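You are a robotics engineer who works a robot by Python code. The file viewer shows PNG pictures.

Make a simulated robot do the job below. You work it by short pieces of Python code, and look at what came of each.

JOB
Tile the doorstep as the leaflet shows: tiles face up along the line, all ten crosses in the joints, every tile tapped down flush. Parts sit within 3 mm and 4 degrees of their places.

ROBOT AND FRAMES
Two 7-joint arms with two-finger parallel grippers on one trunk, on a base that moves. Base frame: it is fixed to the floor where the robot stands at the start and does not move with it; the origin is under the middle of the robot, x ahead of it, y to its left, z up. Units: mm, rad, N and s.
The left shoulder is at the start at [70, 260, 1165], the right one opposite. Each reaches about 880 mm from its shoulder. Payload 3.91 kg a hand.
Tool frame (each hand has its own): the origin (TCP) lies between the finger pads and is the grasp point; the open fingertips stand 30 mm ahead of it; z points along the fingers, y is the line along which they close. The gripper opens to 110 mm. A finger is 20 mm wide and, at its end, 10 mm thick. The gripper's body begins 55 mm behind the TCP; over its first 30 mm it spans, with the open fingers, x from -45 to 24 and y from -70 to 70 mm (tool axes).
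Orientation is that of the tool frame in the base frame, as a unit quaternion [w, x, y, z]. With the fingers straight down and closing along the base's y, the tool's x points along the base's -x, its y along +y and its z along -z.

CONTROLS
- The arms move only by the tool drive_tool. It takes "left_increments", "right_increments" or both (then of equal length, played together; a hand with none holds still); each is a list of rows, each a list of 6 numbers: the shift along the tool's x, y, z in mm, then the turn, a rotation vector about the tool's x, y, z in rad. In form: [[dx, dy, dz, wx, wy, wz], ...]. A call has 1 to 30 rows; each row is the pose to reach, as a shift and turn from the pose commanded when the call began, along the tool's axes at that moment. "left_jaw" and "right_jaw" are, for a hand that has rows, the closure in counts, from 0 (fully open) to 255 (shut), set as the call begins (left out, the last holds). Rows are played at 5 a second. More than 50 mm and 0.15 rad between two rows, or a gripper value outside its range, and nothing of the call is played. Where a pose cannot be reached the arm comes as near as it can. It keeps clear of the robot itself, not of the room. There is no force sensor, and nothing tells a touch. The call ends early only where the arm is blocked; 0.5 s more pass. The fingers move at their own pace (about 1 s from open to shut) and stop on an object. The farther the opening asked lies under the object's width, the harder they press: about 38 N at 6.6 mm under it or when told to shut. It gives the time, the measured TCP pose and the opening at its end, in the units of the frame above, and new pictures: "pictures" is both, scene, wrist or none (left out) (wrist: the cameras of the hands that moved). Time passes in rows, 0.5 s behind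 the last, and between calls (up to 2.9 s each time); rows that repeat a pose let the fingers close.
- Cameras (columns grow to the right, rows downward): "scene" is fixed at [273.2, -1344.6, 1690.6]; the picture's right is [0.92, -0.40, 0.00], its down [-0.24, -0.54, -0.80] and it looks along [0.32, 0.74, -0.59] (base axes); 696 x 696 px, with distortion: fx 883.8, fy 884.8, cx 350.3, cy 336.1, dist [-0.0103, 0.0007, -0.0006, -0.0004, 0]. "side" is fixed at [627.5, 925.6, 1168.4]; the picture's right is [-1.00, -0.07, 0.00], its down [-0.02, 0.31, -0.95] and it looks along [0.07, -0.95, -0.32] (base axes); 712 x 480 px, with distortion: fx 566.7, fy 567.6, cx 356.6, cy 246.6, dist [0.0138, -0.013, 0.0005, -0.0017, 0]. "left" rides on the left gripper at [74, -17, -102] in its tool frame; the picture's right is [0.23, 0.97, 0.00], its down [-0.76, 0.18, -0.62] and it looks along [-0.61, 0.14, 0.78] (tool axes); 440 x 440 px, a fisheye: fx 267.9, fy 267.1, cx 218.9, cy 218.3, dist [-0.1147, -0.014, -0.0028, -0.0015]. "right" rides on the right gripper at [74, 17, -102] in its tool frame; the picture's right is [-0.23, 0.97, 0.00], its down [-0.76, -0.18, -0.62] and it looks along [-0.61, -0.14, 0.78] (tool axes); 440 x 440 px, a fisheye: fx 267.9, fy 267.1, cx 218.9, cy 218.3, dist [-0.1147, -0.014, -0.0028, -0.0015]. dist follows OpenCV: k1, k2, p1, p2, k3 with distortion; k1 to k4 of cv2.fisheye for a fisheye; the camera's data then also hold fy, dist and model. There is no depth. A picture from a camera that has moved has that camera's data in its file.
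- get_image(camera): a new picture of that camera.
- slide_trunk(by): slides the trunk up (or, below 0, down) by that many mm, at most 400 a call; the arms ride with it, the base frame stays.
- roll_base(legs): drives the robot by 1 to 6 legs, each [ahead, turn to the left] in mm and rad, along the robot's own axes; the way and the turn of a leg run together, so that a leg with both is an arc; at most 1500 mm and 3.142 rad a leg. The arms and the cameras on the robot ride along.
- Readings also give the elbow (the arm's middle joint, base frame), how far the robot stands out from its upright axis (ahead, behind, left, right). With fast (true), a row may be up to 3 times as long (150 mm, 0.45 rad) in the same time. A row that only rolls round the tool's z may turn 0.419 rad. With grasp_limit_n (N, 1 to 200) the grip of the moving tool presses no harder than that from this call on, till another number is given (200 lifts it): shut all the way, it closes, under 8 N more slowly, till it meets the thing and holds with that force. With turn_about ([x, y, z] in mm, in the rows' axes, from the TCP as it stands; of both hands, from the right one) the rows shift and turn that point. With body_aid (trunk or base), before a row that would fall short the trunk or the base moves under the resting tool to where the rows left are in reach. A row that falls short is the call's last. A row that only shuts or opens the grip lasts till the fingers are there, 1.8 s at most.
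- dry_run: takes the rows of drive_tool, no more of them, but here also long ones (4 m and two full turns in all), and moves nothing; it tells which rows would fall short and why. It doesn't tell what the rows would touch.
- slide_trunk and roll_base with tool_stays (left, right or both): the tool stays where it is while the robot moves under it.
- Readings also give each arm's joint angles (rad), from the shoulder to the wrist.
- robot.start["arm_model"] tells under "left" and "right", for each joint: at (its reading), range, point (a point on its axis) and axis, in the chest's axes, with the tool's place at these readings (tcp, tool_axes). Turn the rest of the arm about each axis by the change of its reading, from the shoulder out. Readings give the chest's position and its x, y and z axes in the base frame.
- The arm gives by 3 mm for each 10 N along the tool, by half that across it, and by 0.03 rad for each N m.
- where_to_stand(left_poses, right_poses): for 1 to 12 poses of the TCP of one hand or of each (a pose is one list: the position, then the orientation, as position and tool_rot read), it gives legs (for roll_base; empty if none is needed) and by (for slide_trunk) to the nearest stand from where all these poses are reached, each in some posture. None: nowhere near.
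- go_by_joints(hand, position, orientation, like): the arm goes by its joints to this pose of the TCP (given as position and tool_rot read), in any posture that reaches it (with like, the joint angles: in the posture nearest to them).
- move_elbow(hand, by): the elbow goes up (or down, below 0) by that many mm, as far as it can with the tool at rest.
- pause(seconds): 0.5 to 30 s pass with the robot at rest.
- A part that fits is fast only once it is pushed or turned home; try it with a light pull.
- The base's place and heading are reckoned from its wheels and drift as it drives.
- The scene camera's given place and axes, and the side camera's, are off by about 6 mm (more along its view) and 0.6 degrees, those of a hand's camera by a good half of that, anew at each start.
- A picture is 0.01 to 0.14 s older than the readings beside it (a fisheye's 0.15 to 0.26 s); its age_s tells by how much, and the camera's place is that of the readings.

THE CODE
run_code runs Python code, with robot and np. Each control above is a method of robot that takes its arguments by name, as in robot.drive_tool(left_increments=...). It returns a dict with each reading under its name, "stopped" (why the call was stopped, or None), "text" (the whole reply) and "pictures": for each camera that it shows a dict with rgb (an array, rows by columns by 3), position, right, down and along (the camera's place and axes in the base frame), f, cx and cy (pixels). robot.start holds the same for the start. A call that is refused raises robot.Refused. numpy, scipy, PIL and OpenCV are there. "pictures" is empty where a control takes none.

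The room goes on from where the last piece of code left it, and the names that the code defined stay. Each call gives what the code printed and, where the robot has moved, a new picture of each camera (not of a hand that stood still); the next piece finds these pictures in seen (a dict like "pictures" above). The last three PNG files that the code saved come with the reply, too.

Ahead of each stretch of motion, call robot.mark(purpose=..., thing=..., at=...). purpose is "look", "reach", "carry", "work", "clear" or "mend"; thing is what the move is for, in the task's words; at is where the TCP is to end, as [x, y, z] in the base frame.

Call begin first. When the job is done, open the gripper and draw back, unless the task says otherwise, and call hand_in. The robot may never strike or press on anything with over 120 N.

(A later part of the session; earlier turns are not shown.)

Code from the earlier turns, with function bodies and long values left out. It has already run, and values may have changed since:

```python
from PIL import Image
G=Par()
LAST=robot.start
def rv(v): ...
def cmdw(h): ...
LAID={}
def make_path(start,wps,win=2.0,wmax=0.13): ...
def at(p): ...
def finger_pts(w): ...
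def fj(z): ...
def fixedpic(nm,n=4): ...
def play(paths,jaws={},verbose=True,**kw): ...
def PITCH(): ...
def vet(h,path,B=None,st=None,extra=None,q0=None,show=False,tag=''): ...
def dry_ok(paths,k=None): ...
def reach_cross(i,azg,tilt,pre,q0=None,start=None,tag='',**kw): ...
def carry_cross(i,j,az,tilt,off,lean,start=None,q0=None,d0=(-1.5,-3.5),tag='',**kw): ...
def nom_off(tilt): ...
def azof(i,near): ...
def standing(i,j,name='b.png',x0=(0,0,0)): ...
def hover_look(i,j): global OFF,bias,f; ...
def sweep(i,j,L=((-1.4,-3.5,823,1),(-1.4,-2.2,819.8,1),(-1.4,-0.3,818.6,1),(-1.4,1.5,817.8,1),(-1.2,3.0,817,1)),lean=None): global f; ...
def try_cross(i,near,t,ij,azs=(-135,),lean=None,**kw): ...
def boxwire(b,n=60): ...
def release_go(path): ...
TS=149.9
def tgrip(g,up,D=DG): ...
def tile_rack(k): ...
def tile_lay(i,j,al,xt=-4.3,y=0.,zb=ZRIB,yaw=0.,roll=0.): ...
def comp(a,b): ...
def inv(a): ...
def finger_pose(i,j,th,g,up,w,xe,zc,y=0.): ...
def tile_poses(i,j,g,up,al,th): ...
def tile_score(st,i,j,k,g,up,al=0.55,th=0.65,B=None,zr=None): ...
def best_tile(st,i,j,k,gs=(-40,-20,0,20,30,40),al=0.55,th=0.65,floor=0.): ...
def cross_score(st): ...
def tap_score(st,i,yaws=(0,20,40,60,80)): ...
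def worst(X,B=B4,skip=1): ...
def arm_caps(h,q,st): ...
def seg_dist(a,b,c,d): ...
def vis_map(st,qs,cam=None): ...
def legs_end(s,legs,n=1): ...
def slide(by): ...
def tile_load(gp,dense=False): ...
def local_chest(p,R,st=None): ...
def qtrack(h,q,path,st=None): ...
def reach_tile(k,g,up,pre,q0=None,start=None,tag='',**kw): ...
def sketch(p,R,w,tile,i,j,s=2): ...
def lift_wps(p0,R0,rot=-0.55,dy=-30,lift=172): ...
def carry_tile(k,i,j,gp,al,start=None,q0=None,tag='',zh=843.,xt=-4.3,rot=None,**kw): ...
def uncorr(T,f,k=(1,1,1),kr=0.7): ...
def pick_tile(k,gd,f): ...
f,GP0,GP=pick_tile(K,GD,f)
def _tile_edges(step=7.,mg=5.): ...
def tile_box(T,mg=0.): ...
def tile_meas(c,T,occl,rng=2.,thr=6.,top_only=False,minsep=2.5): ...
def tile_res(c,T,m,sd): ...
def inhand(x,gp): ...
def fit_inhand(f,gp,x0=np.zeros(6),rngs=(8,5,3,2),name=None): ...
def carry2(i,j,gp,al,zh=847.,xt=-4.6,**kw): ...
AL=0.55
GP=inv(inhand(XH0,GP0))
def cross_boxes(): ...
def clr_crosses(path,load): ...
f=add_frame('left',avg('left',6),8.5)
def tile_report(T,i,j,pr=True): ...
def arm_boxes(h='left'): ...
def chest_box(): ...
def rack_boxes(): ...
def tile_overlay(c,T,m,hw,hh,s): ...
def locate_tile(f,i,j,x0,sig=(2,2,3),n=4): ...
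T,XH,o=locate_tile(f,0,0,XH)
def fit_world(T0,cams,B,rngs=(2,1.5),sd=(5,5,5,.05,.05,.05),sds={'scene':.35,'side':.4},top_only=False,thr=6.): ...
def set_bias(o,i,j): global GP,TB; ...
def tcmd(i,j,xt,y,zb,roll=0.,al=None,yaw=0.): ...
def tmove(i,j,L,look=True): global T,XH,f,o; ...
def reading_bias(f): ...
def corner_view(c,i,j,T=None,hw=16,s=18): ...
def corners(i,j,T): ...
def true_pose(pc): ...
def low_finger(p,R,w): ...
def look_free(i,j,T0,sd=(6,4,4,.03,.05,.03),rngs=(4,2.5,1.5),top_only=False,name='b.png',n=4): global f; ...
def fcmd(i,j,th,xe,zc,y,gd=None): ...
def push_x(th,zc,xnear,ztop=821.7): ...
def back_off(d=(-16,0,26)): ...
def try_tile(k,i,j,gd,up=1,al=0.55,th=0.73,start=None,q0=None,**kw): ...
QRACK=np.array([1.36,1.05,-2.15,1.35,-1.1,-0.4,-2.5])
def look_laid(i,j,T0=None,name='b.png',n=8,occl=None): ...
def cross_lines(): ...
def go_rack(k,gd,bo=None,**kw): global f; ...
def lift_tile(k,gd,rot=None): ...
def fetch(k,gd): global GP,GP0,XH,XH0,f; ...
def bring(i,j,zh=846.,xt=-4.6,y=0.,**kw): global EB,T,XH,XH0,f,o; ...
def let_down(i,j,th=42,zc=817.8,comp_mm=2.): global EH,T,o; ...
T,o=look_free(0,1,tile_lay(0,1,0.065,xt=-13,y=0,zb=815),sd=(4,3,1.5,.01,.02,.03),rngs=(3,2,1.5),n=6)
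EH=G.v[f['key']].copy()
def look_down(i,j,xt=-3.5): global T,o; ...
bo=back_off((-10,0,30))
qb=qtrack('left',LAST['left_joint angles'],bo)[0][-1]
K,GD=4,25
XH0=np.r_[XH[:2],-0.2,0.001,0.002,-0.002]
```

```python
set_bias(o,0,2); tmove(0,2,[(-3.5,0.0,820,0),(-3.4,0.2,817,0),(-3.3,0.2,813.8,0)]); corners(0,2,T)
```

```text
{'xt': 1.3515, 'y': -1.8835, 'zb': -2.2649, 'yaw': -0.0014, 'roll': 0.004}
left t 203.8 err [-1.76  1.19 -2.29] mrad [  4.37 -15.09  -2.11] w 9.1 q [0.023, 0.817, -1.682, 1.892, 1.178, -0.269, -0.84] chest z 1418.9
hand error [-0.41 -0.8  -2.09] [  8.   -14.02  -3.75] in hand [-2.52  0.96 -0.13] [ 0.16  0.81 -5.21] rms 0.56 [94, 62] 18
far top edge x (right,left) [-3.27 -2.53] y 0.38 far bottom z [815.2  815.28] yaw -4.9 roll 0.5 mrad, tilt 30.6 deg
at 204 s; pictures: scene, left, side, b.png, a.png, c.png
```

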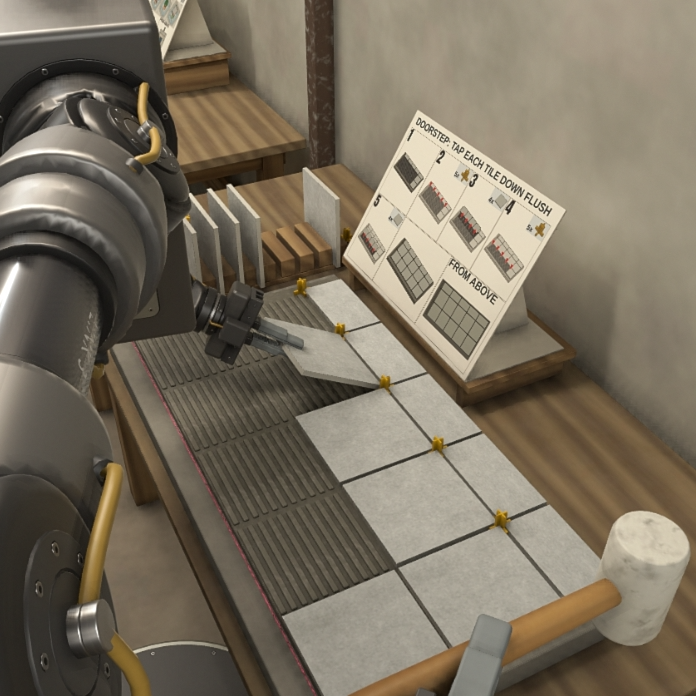

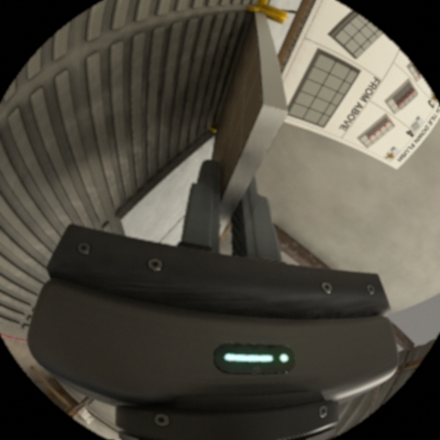

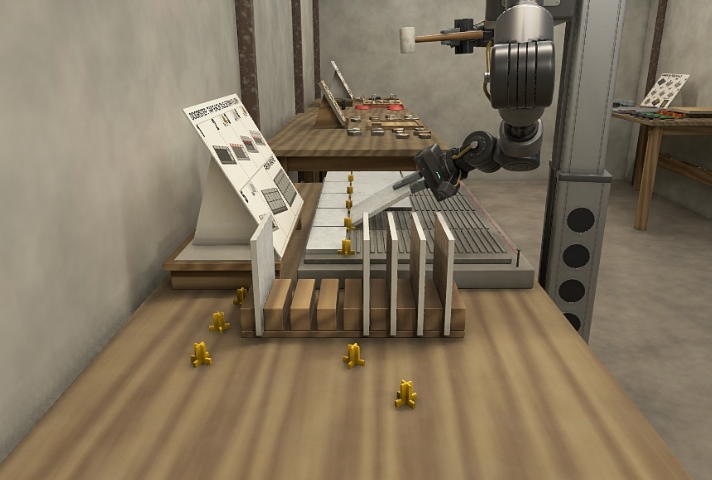

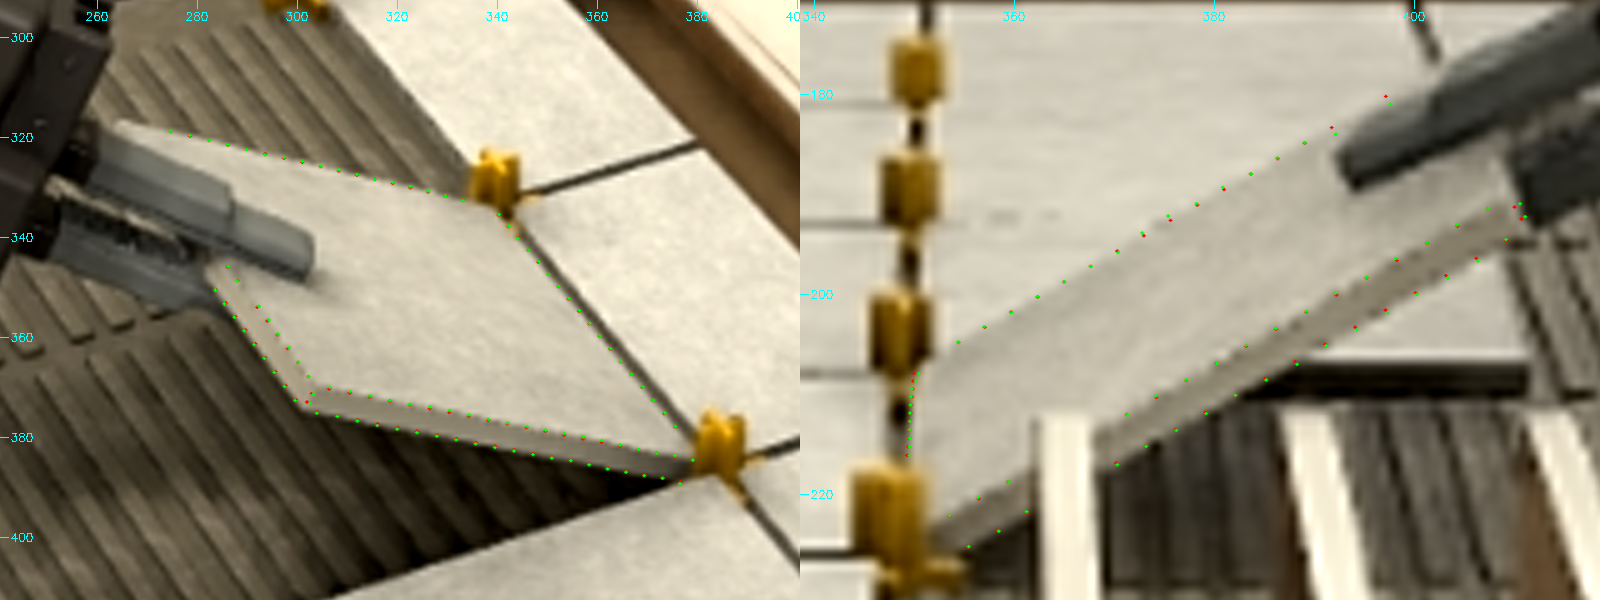

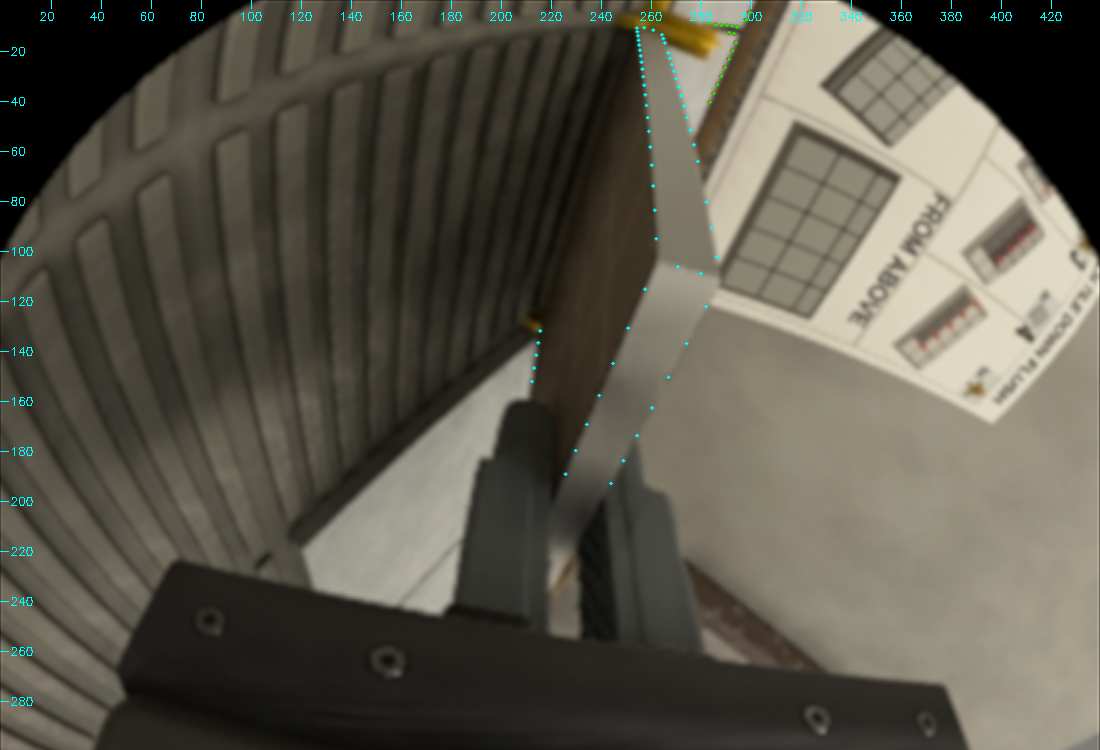

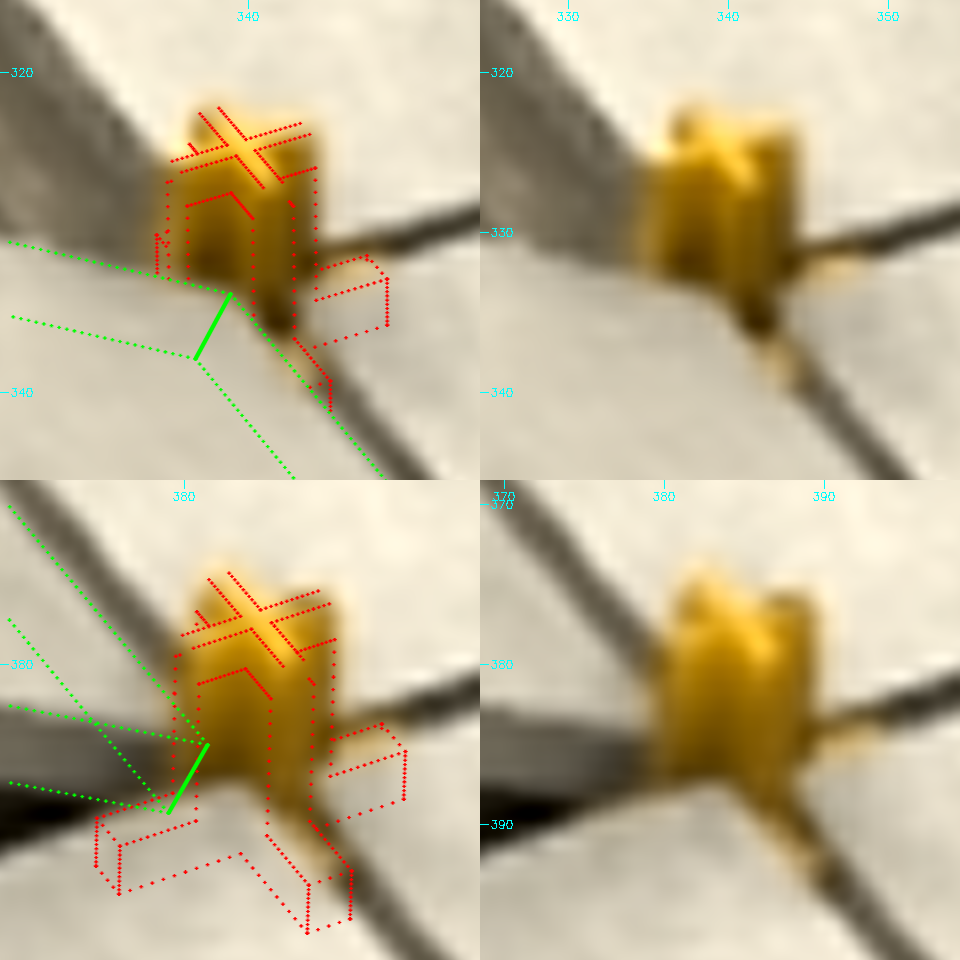

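```python
def let_down(i,j,th=48,zc=817.8,comp_mm=7.,yend=-1.):
    global T,o,EH
    p0,R0=cmdw('left'); u_=T[1][:,0]; hold=[(p0+u_*s*comp_mm,R0) for s in(0.02,0.12,0.35,0.62,0.87,1)]; xb=np.mean(o['xt'])-8*np.sin(o['al'])
    pt=(hold[-1][0]+EH[:3],rv(EH[3:])@R0); z0,c0=low_finger(*pt,110); x0=c0[0]+PITCH()*i; y0=c0[1]-PITCH()*(j+.5); xe=xb-TS-4.; a0=np.degrees(AL); print('after opening: lowest %.1f corner'%z0,x0,y0,'to',xe); assert z0>816.5
    W=[(*fcmd(i,j,a0+(th-a0)*s,x0+(xe-x0)*t,z0+(zc-z0)*s,y0*(1-t)+yend*t),8,0.11) for s,t in((.5,.05),(1,.13),(1,1))]
    path=hold+make_path(hold[-1],W,win=1.3); vet('left',path,extra=finger_pts(110)); dry_ok({'left':path})
    robot.mark(purpose='carry',thing='tile',at=at(path[-1][0])); r=play({'left':path},{'left':0}); look_down(i,j)
EH=np.array([-0.3,-0.8,-1.9,.006,.003,-.002]); let_down(0,2)
```

```text
after opening: lowest 818.3 corner -126.9308714062983 2.5593060387390096 to -160.87503518988535
left 14 rows: joint margin 0.30@0, chest 142@5, arm-room 111@5, hand-room 45@5, load-room -1@8, miss 0.0 mm 0.000 rad end q [ 0.12  0.9  -1.7   2.02  0.92 -0.53 -0.62] max dq 0.12
dry: every row is in reach
left t 208.0 err [-0.22  0.49 -0.64] mrad [-0.99  5.87 -1.83] w 109.6 q [0.126, 0.902, -1.707, 2.03, 0.925, -0.536, -0.618] chest z 1418.8
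rms 0.44 [57, 45]
far top edge x (right,left) [-2.77 -2.55] y 0.81 far bottom z [813.99 814.72] yaw -1.4 roll 4.8 mrad, tilt -0.2 deg
local [-1.64 -0.72 -0.97] [-2.82  2.06 -3.75] sd [0.61 0.54 0.46] rms 0.83 n 125
(np.float64(818.6587391088573), array([-162.31,  386.74,  825.35]))
at 208 s; pictures: scene, left, side, b.png
```

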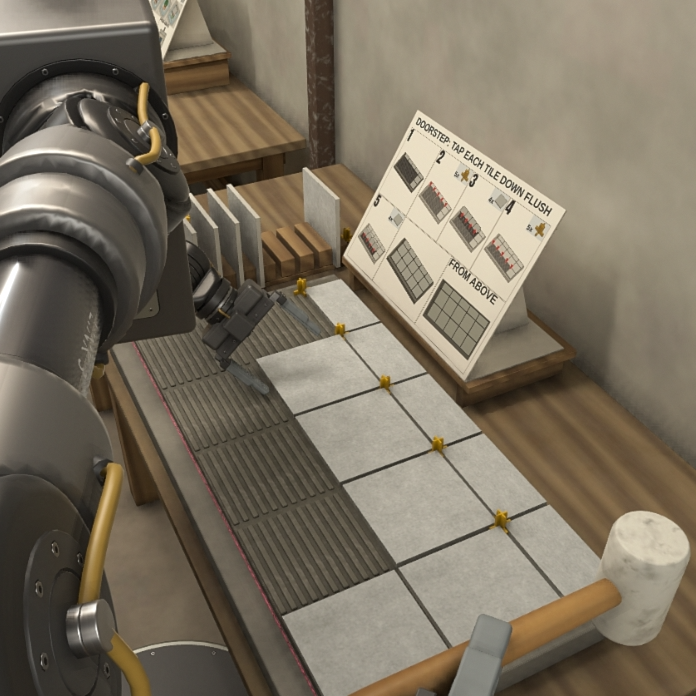

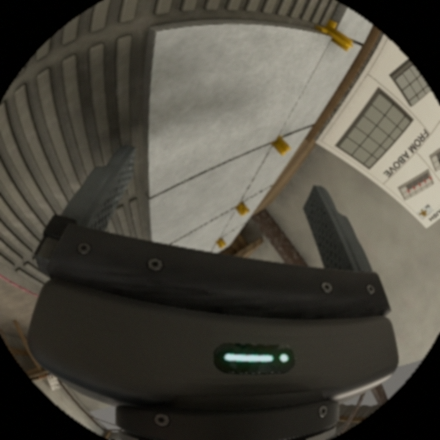

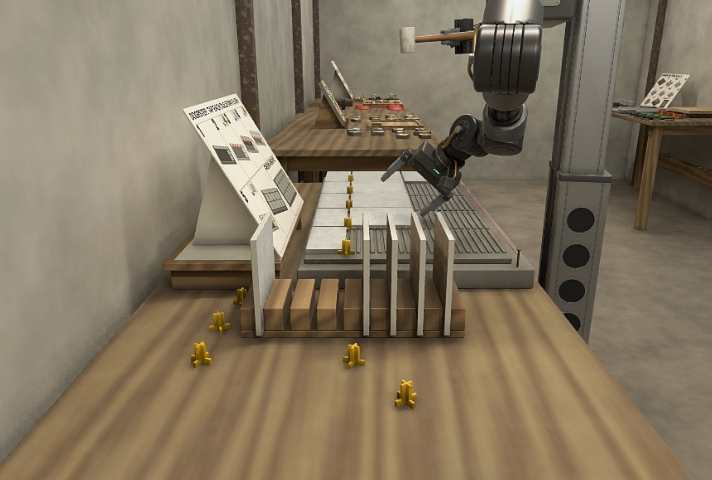

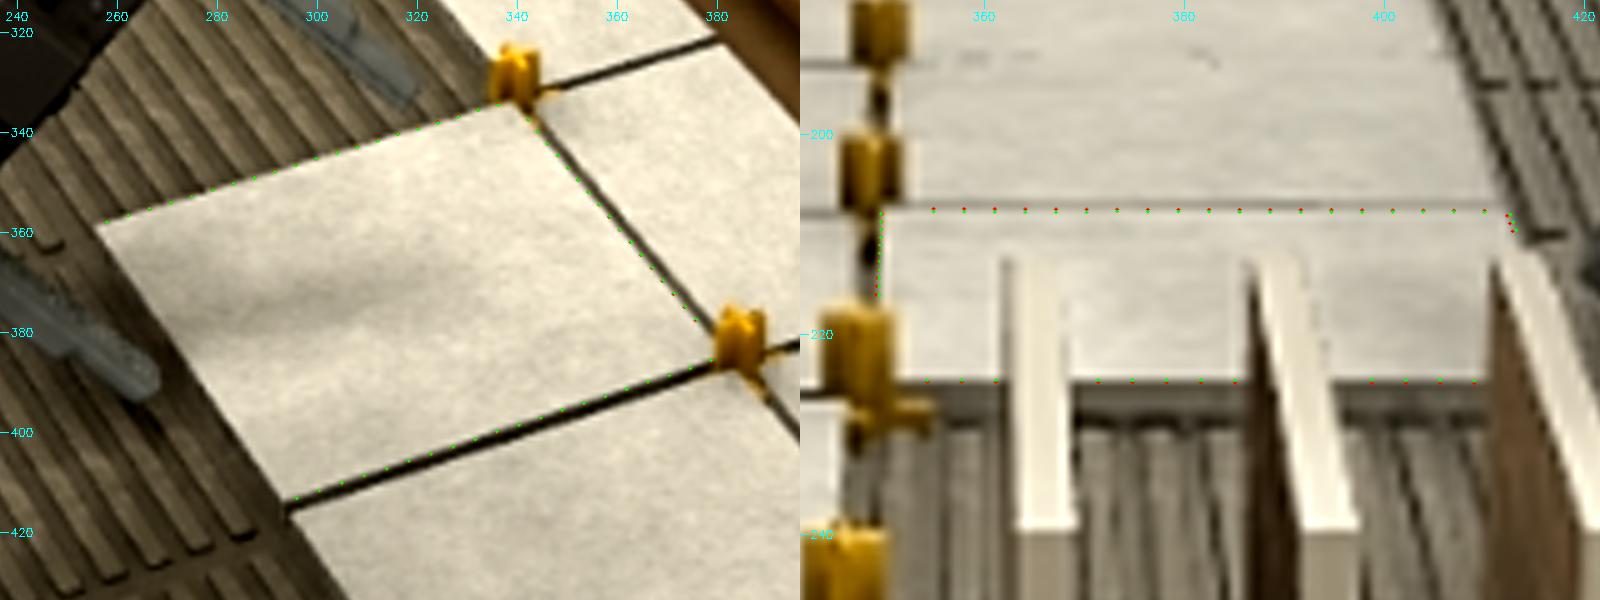

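```python
LAID[0,2]=T; bo=back_off((-8,0,30)); qb=qtrack('left',LAST['left_joint angles'],bo)[0][-1]; RES={}
for k,gd in((7,20),(7,10),(7,0)): try_tile(k,0,3,gd,start=bo[-1],q0=qb,th=0.84,qg=QRACK,ntry=1,extraB=cross_lines())
```

```text
tile 7 g20 reach cost 0.44 left 28 rows: joint margin 0.16@27, chest 156@0, arm-room 111@27, hand-room 60@27, load-room 22@27, miss 0.0 mm 0.000 rad end q [ 1.33  1.03 -2.01  1.04 -1.05 -0.13 -2.85] max dq 0.12
    hand at grip 34
    carry cost 0.60 left 33 rows: joint margin 0.08@5, chest 161@0, arm-room 88@0, hand-room 36@0, load-room -15@0, miss 0.0 mm 0.000 rad end q [-0.02  1.13 -1.75  1.91  1.24 -0.15 -0.6 ] max dq 0.23
      twist share 0.49, tile-room after the slot 22
    lay left 7 rows: joint margin 0.23@0, chest 99@0, arm-room 128@2, hand-room 47@6, load-room 99@0, miss 0.0 mm 0.000 rad end q [ 0.1   1.18 -1.76  1.92  0.9  -0.32 -0.37] max dq 0.12
tile 7 g10 reach cost 0.47 left 28 rows: joint margin 0.05@27, chest 156@0, arm-room 129@27, hand-room 69@21, load-room 24@27, miss 0.0 mm 0.000 rad end q [ 1.33  1.06 -1.99  0.95 -1.01  0.07 -2.95] max dq 0.13
    hand at grip 46
    carry cost 0.64 left 33 rows: joint margin 0.01@27, chest 163@0, arm-room 108@0, hand-room 47@0, load-room -15@1, miss 0.0 mm 0.000 rad end q [-0.01  1.05 -1.79  1.97  1.43 -0.33 -0.76] max dq 0.26
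      twist share 0.49, tile-room after the slot 22
    lay left 7 rows: joint margin 0.04@0, chest 99@0, arm-room 133@2, hand-room 59@3, load-room 99@0, miss 0.0 mm 0.000 rad end q [ 0.12  1.1  -1.81  1.99  1.08 -0.56 -0.53] max dq 0.11
tile 7 g0 reach cost 0.51 left 28 rows: joint margin 0.09@25, chest 156@0, arm-room 109@16, hand-room 54@22, load-room 25@27, miss 0.0 mm 0.000 rad end q [ 1.42  1.03 -2.27  0.87 -0.83  0.43 -2.91] max dq 0.14
    hand at grip 57
    carry cost 0.77 left 33 rows: joint margin 0.02@29, chest 156@32, arm-room 130@0, hand-room 62@0, load-room -15@0, miss 0.0 mm 0.000 rad end q [-0.28  0.94 -1.37  2.02  1.41 -0.41 -1.  ] max dq 0.25
      twist share 0.49, tile-room after the slot 22
    lay left 7 rows: joint margin 0.06@0, chest 99@0, arm-room 135@2, hand-room 62@3, load-room 99@0, miss 0.0 mm 0.000 rad end q [-0.18  1.01 -1.38  2.02  1.11 -0.71 -0.79] max dq 0.11
at 208 s; pictures: none, as the robot has not moved
```

```python
def fetch(k,gd):
    global f,GP0,GP,XH,XH0
    f,GP0,g2=pick_tile(k,gd,f); assert 7.5<LAST['left_grip_width']<9.8
    x0=np.r_[(GP0[0]-g2[0])*[1,1,0],0,0,0]; f=lift_tile(k,gd); XH=fit_inhand(f,GP0,x0+[0,0,-.2,0,0,0],rngs=(2.5,2)); XH0=np.r_[x0[:2]+[-0.3,0],-0.2,0.001,0.002,-0.001]; GP=inv(inhand(XH0,GP0)); assert abs(XH[5])<0.03
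K,GD=7,20; go_rack(K,GD,bo); LAID[0,2]=look_laid(0,2,name='c.png'); assert np.abs(G.v[f['key']][:3]).max()<4
TB0=dict(xt=-0.5,y=-1.0,zb=-2.3,yaw=-0.004)
fetch(K,GD); QLAY=np.array([0,1.1,-1.7,1.9,1.2,-0.2,-0.6]); bring(0,3,y=0.5)
```

```text
cost 0.45 left 28 rows: joint margin 0.17@27, chest 156@0, arm-room 111@27, hand-room 56@22, load-room 22@27, miss 0.0 mm 0.000 rad end q [ 1.35  1.03 -2.03  1.04 -1.04 -0.13 -2.84] max dq 0.14
dry: every row is in reach
[28. 27. 25. 32. 40. 47. 52. 52. 51. 48. 43. 36. 36. 42. 44. 50. 61. 65. 55. 47. 40. 35. 33. 37. 46. 42. 28. 22.]
left t 215.0 err [ 0.18 -1.84 -0.56] mrad [ 2.24  4.82 -2.54] w 25.1 q [1.332, 1.023, -2.004, 1.033, -1.056, -0.136, -2.852] chest z 1420.6
local [ 1.9  -1.49  0.61] [ 2.66  4.34 -3.08] sd [0.11 0.45 0.48] rms 0.30 n 107
rms 0.44 [57, 45]
far top edge x (right,left) [-2.77 -2.55] y 0.80 far bottom z [814.   814.73] yaw -1.4 roll 4.8 mrad, tilt -0.2 deg
left 4 rows: joint margin 0.14@3, chest 161@3, arm-room 88@3, hand-room 35@3, load-room 7@3, miss 0.0 mm 0.000 rad end q [ 1.19  0.94 -2.01  0.88 -0.93 -0.07 -2.86] max dq 0.06
left t 217.0 err [-0.13  0.66 -0.16] mrad [ 0.09  2.97 -4.07] w 9.0 q [1.194, 0.941, -2.009, 0.878, -0.929, -0.075, -2.866] chest z 1420.6
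local [ 1.83 -0.33 -0.92] [ 1.13  1.36 -2.49] sd [0.26 1.64 0.54] rms 0.54 n 44
grip [-73.91   4.46  -0.17] nominal [-75.14   5.17   0.  ] turn [0.33 1.63 0.85]
left 8 rows: joint margin 0.01@7, chest 161@0, arm-room 90@0, hand-room 37@0, load-room -16@1, miss 0.0 mm 0.000 rad end q [ 1.71  1.2  -2.    1.13 -1.31  0.22 -3.  ] max dq 0.11
dry: every row is in reach
left t 219.7 err [-0.59 -0.45 -1.94] mrad [ 4.02  4.7  -2.86] w 9.0 q [1.749, 1.194, -2.061, 1.152, -1.29, 0.239, -2.974] chest z 1418.7
in hand [-1.26  1.07 -0.42] [6.87 3.25 6.14] sd [0.75 0.31 0.18] [1.46 1.24 2.61] rms 0.45 n 82
cost 0.58 left 26 rows: joint margin 0.06@0, chest 174@25, arm-room 114@17, hand-room 58@25, load-room 31@25, miss 0.0 mm 0.000 rad end q [ 0.18  1.11 -2.04  1.91  1.38 -0.2  -0.58] max dq 0.22
twist 0.49 room 33 crosses [55. 52. 51. 50. 45. 30. 15.  9.]
dry: every row is in reach
left t 225.3 err [-0.06  1.1  -0.77] mrad [-2.01  8.37  1.58] w 9.0 q [-0.007, 1.148, -1.754, 1.932, 1.241, -0.161, -0.599] chest z 1417.2
in hand [-2.7   1.86 -0.36] [ 1.92  2.07 -7.13] sd [0.8  0.32 0.18] [1.42 1.23 2.59] rms 0.66 n 79
hand error [ 0.66 -1.08 -1.08] [-0.81  1.19 -2.23] in hand [-1.65  1.61 -0.16] [ 0.88  5.5  -1.85] rms 0.70 [96, 71] 41
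far top edge x (right,left) [-3.81 -3.98] y 0.84 far bottom z [846.8  846.61] yaw 1.1 roll -1.3 mrad, tilt 31.8 deg
{'xt': 0.1679, 'y': -0.6683, 'zb': -1.5311, 'yaw': -0.0029, 'roll': -0.0013}
at 225 s; pictures: scene, left, side, c.png, b.png, a.png
```

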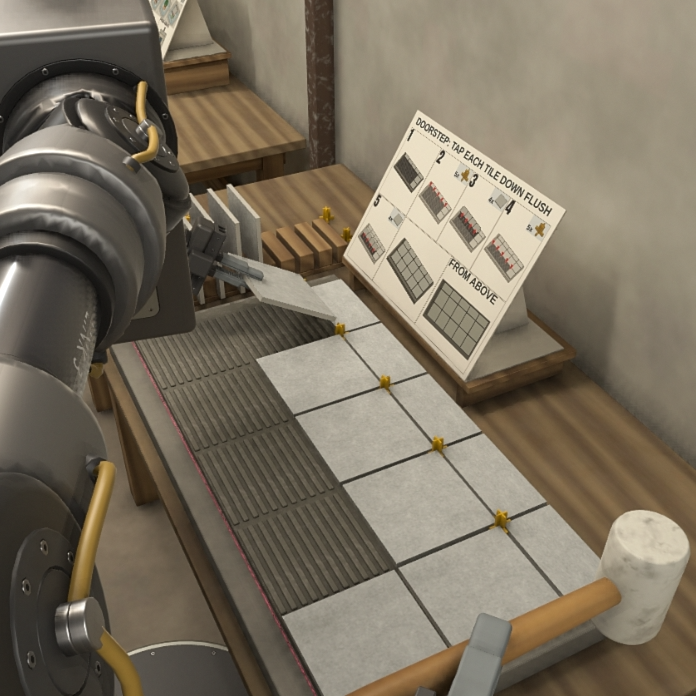

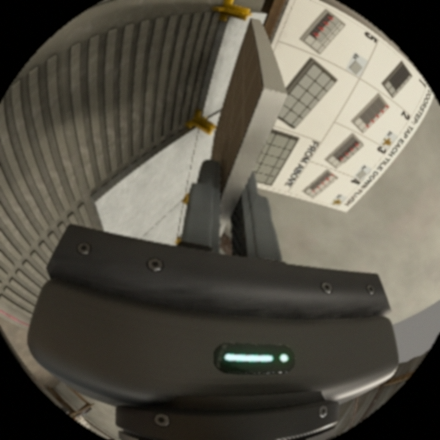

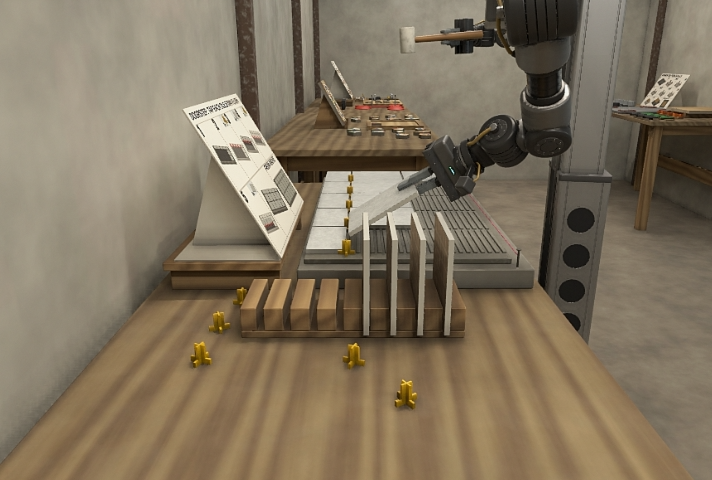

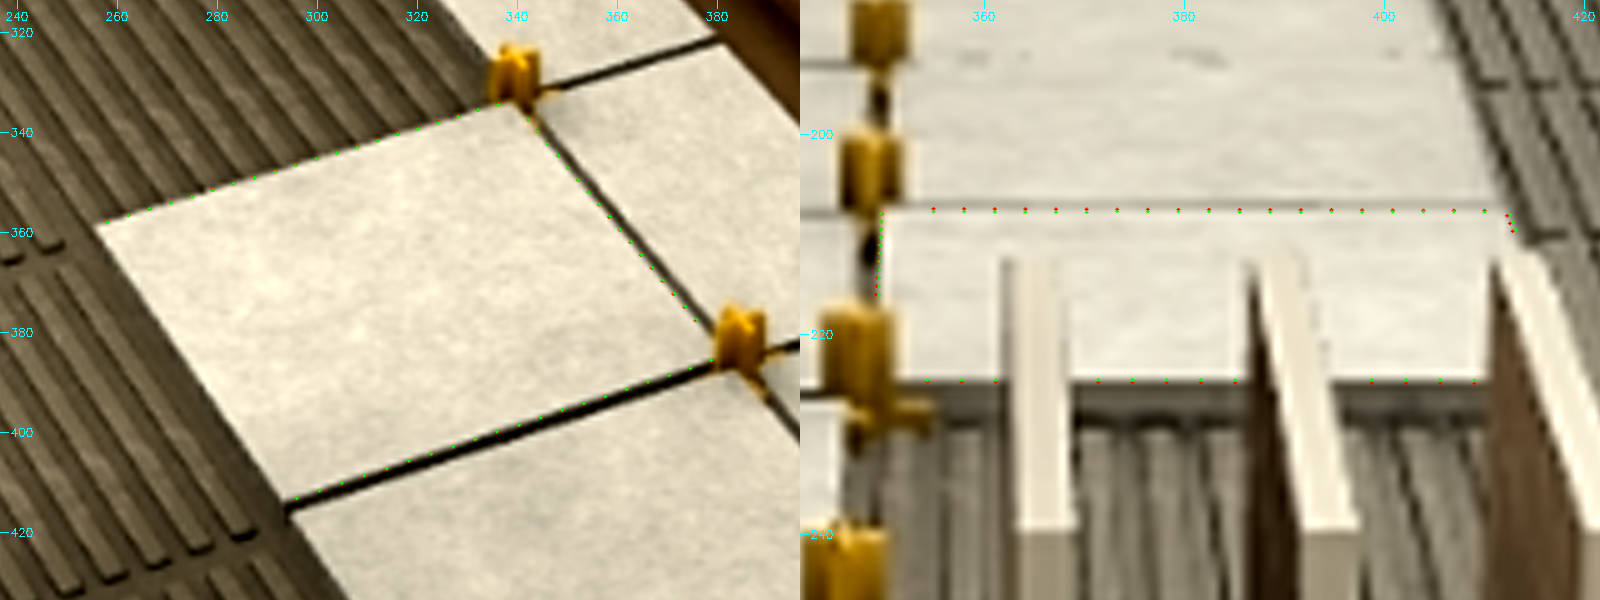

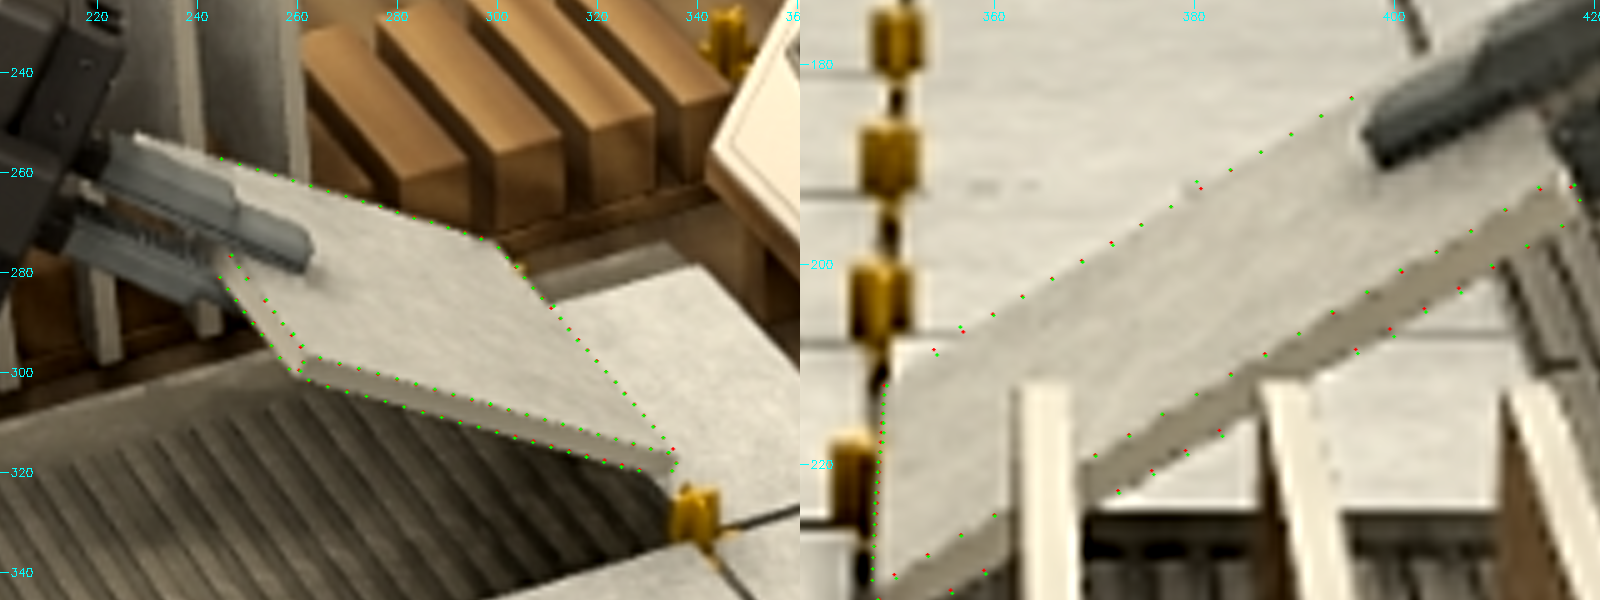

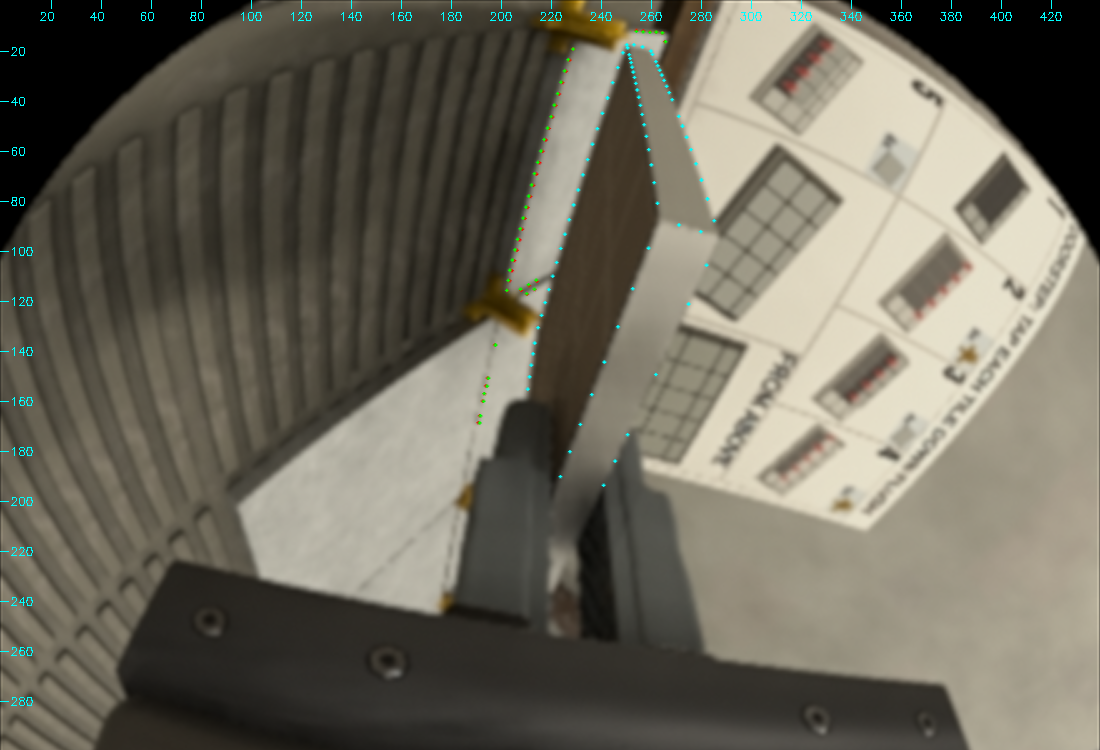

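```python
import inspect
EHhover=np.array([0.66,-1.08,-1.08,-.001,.001,-.002])
tmove(0,3,[(-4.3,0.6,842,0),(-4.5,0.5,837,0),(-4.5,0.5,830,0),(-4.4,0.4,824,0),(-4.3,0.4,821.5,0)]); corners(0,3,T)
```

```text
left t 226.6 err [-2.85  0.34 -1.41] mrad [2.3  8.13 7.62] w 9.0 q [-0.017, 1.091, -1.74, 1.834, 1.237, -0.162, -0.56] chest z 1417.8
hand error [-1.45 -1.24 -0.17] [6.69 4.01 5.97] in hand [-1.55  1.46 -0.17] [ 1.65  4.12 -1.65] rms 0.49 [91, 59] 9
far top edge x (right,left) [-5.75 -6.94] y 1.90 far bottom z [821.5  822.77] yaw 8.0 roll 8.5 mrad, tilt 31.8 deg
at 227 s; pictures: scene, left, side, b.png, a.png, c.png
```

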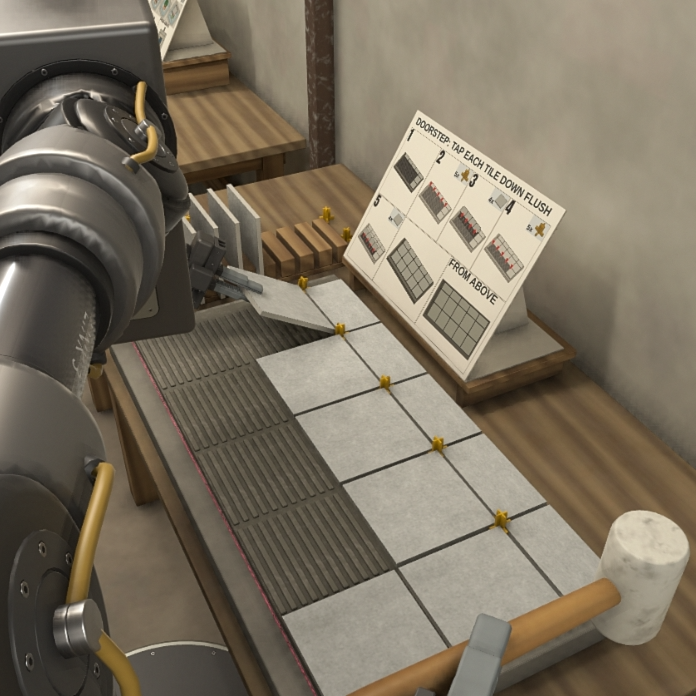

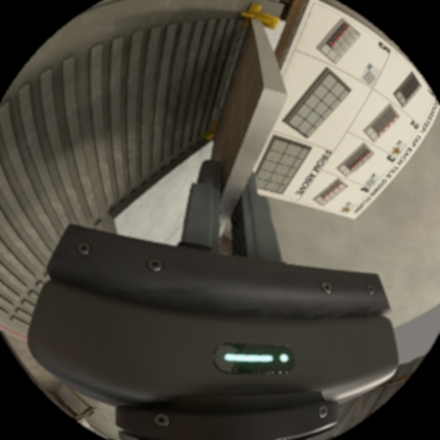

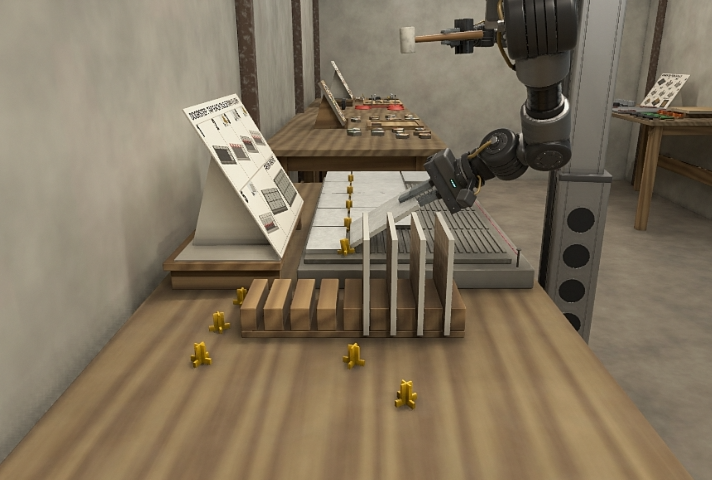

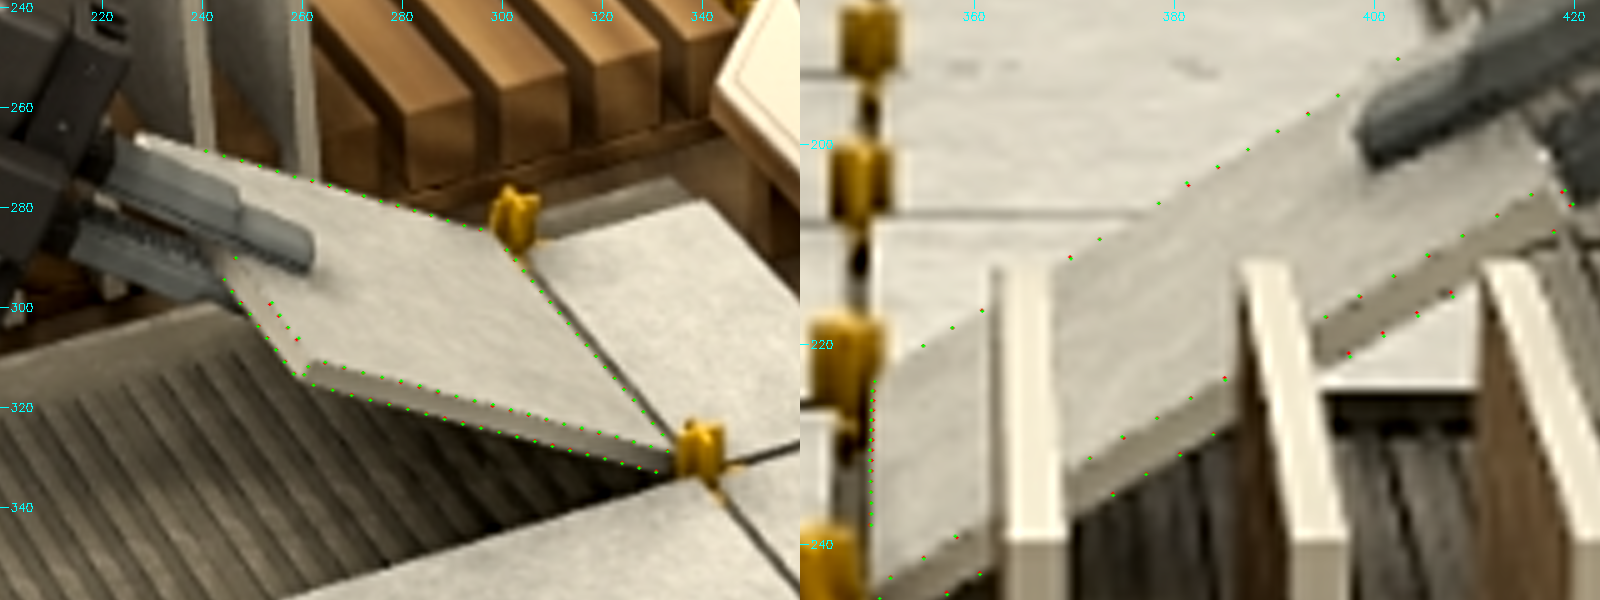

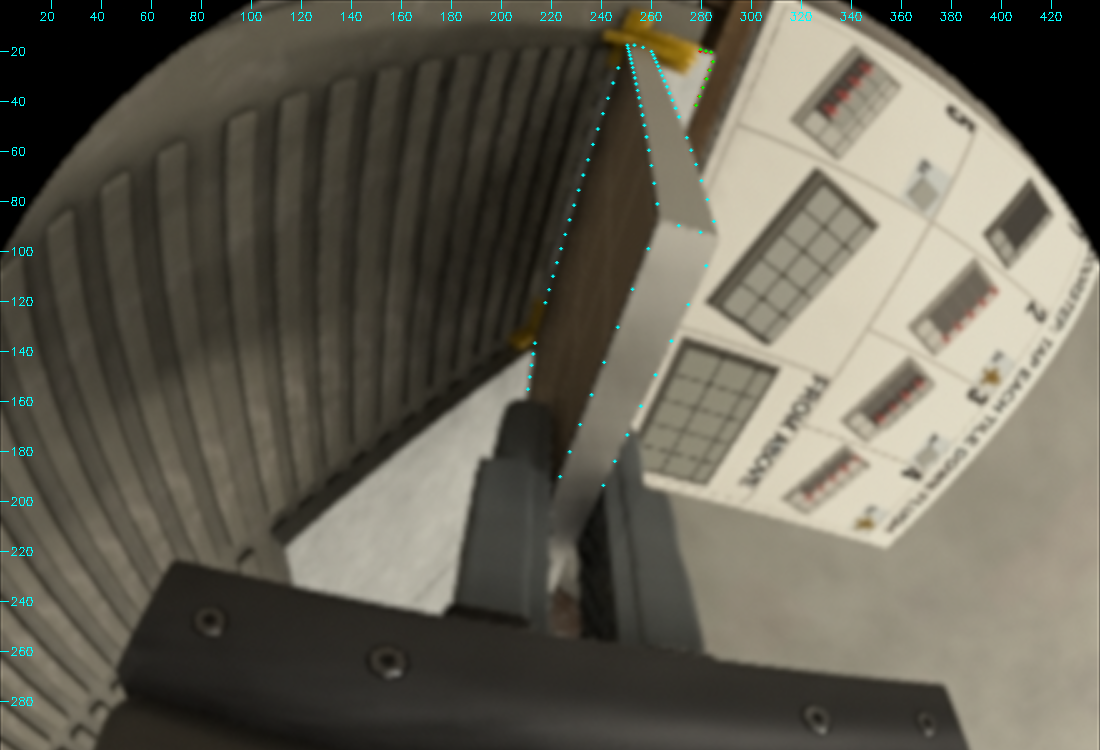

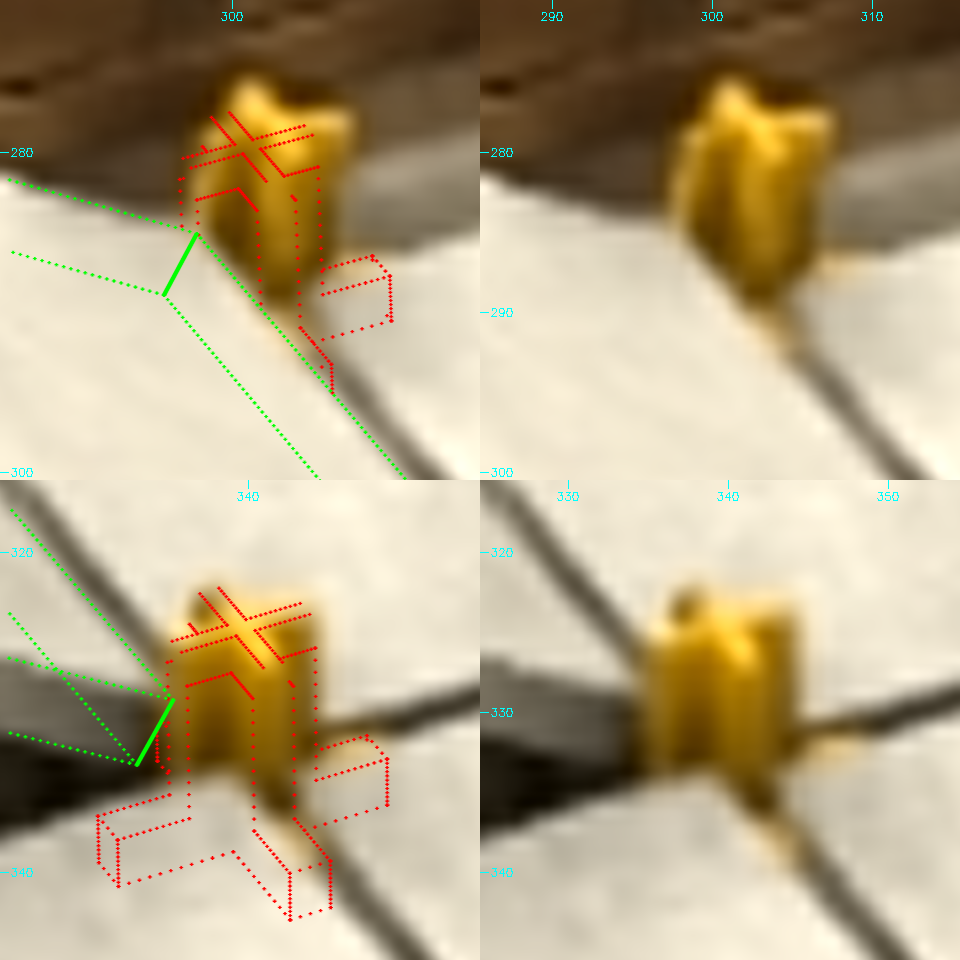

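```python
sd=fixedpic('side',8); sc=fixedpic('scene',8)
Image.fromarray(corner_view(sd,0,4,T,18,18)).save('c.png')
```

```text
at 227 s; pictures: c.png
```

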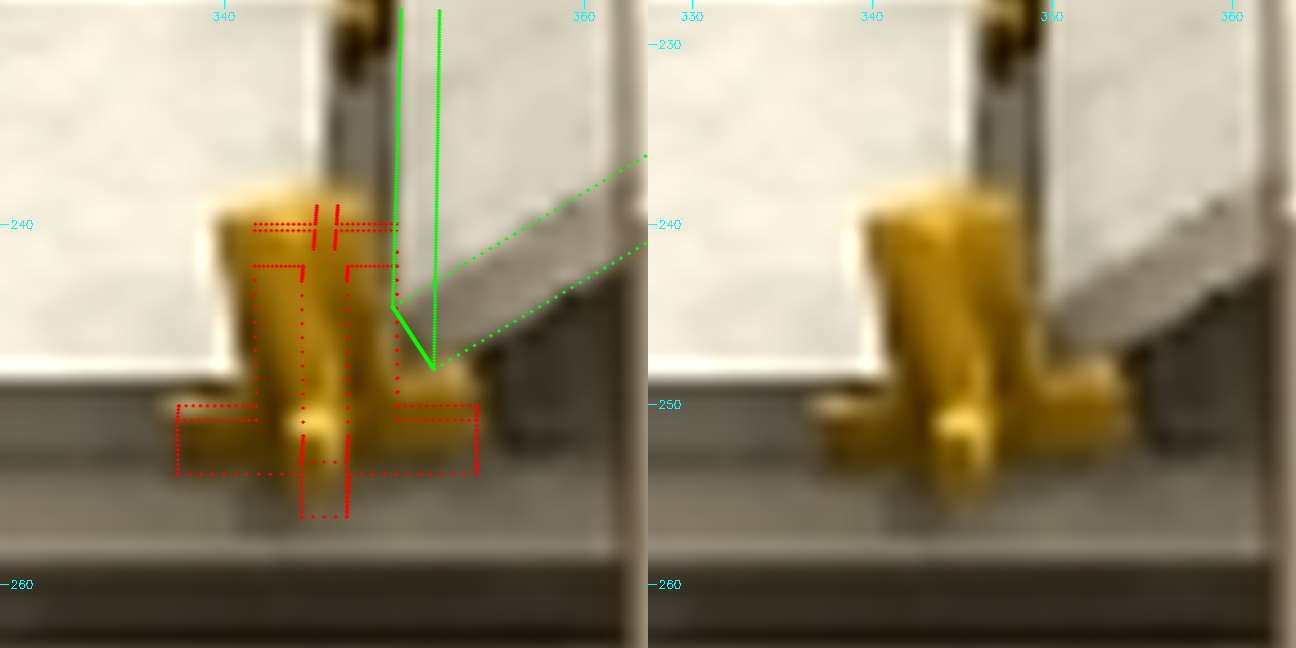

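```python
tmove(0,3,[(-4.8,-0.6,822,0),(-4.8,-1.5,822,0)])
sd=fixedpic('side',8); sc=fixedpic('scene',8)
Image.fromarray(np.vstack([corner_view(sd,0,4,T,16,14),corner_view(sc,0,4,T,16,14),corner_view(sc,0,3,T,16,14)])).save('c.png')
```

```text
left t 227.7 err [-2.66  0.68 -2.01] mrad [3.19 5.83 3.39] w 9.0 q [-0.019, 1.089, -1.74, 1.838, 1.239, -0.157, -0.567] chest z 1417.8
hand error [-0.94 -0.9  -1.1 ] [4.04 5.68 1.46] in hand [-2.03  1.71 -0.28] [ 1.36  3.72 -1.57] rms 0.59 [94, 61] 9
far top edge x (right,left) [-6.63 -7.18] y -0.20 far bottom z [821.26 822.11] yaw 3.7 roll 5.7 mrad, tilt 31.9 deg
at 228 s; pictures: scene, side, b.png, a.png, c.png
```

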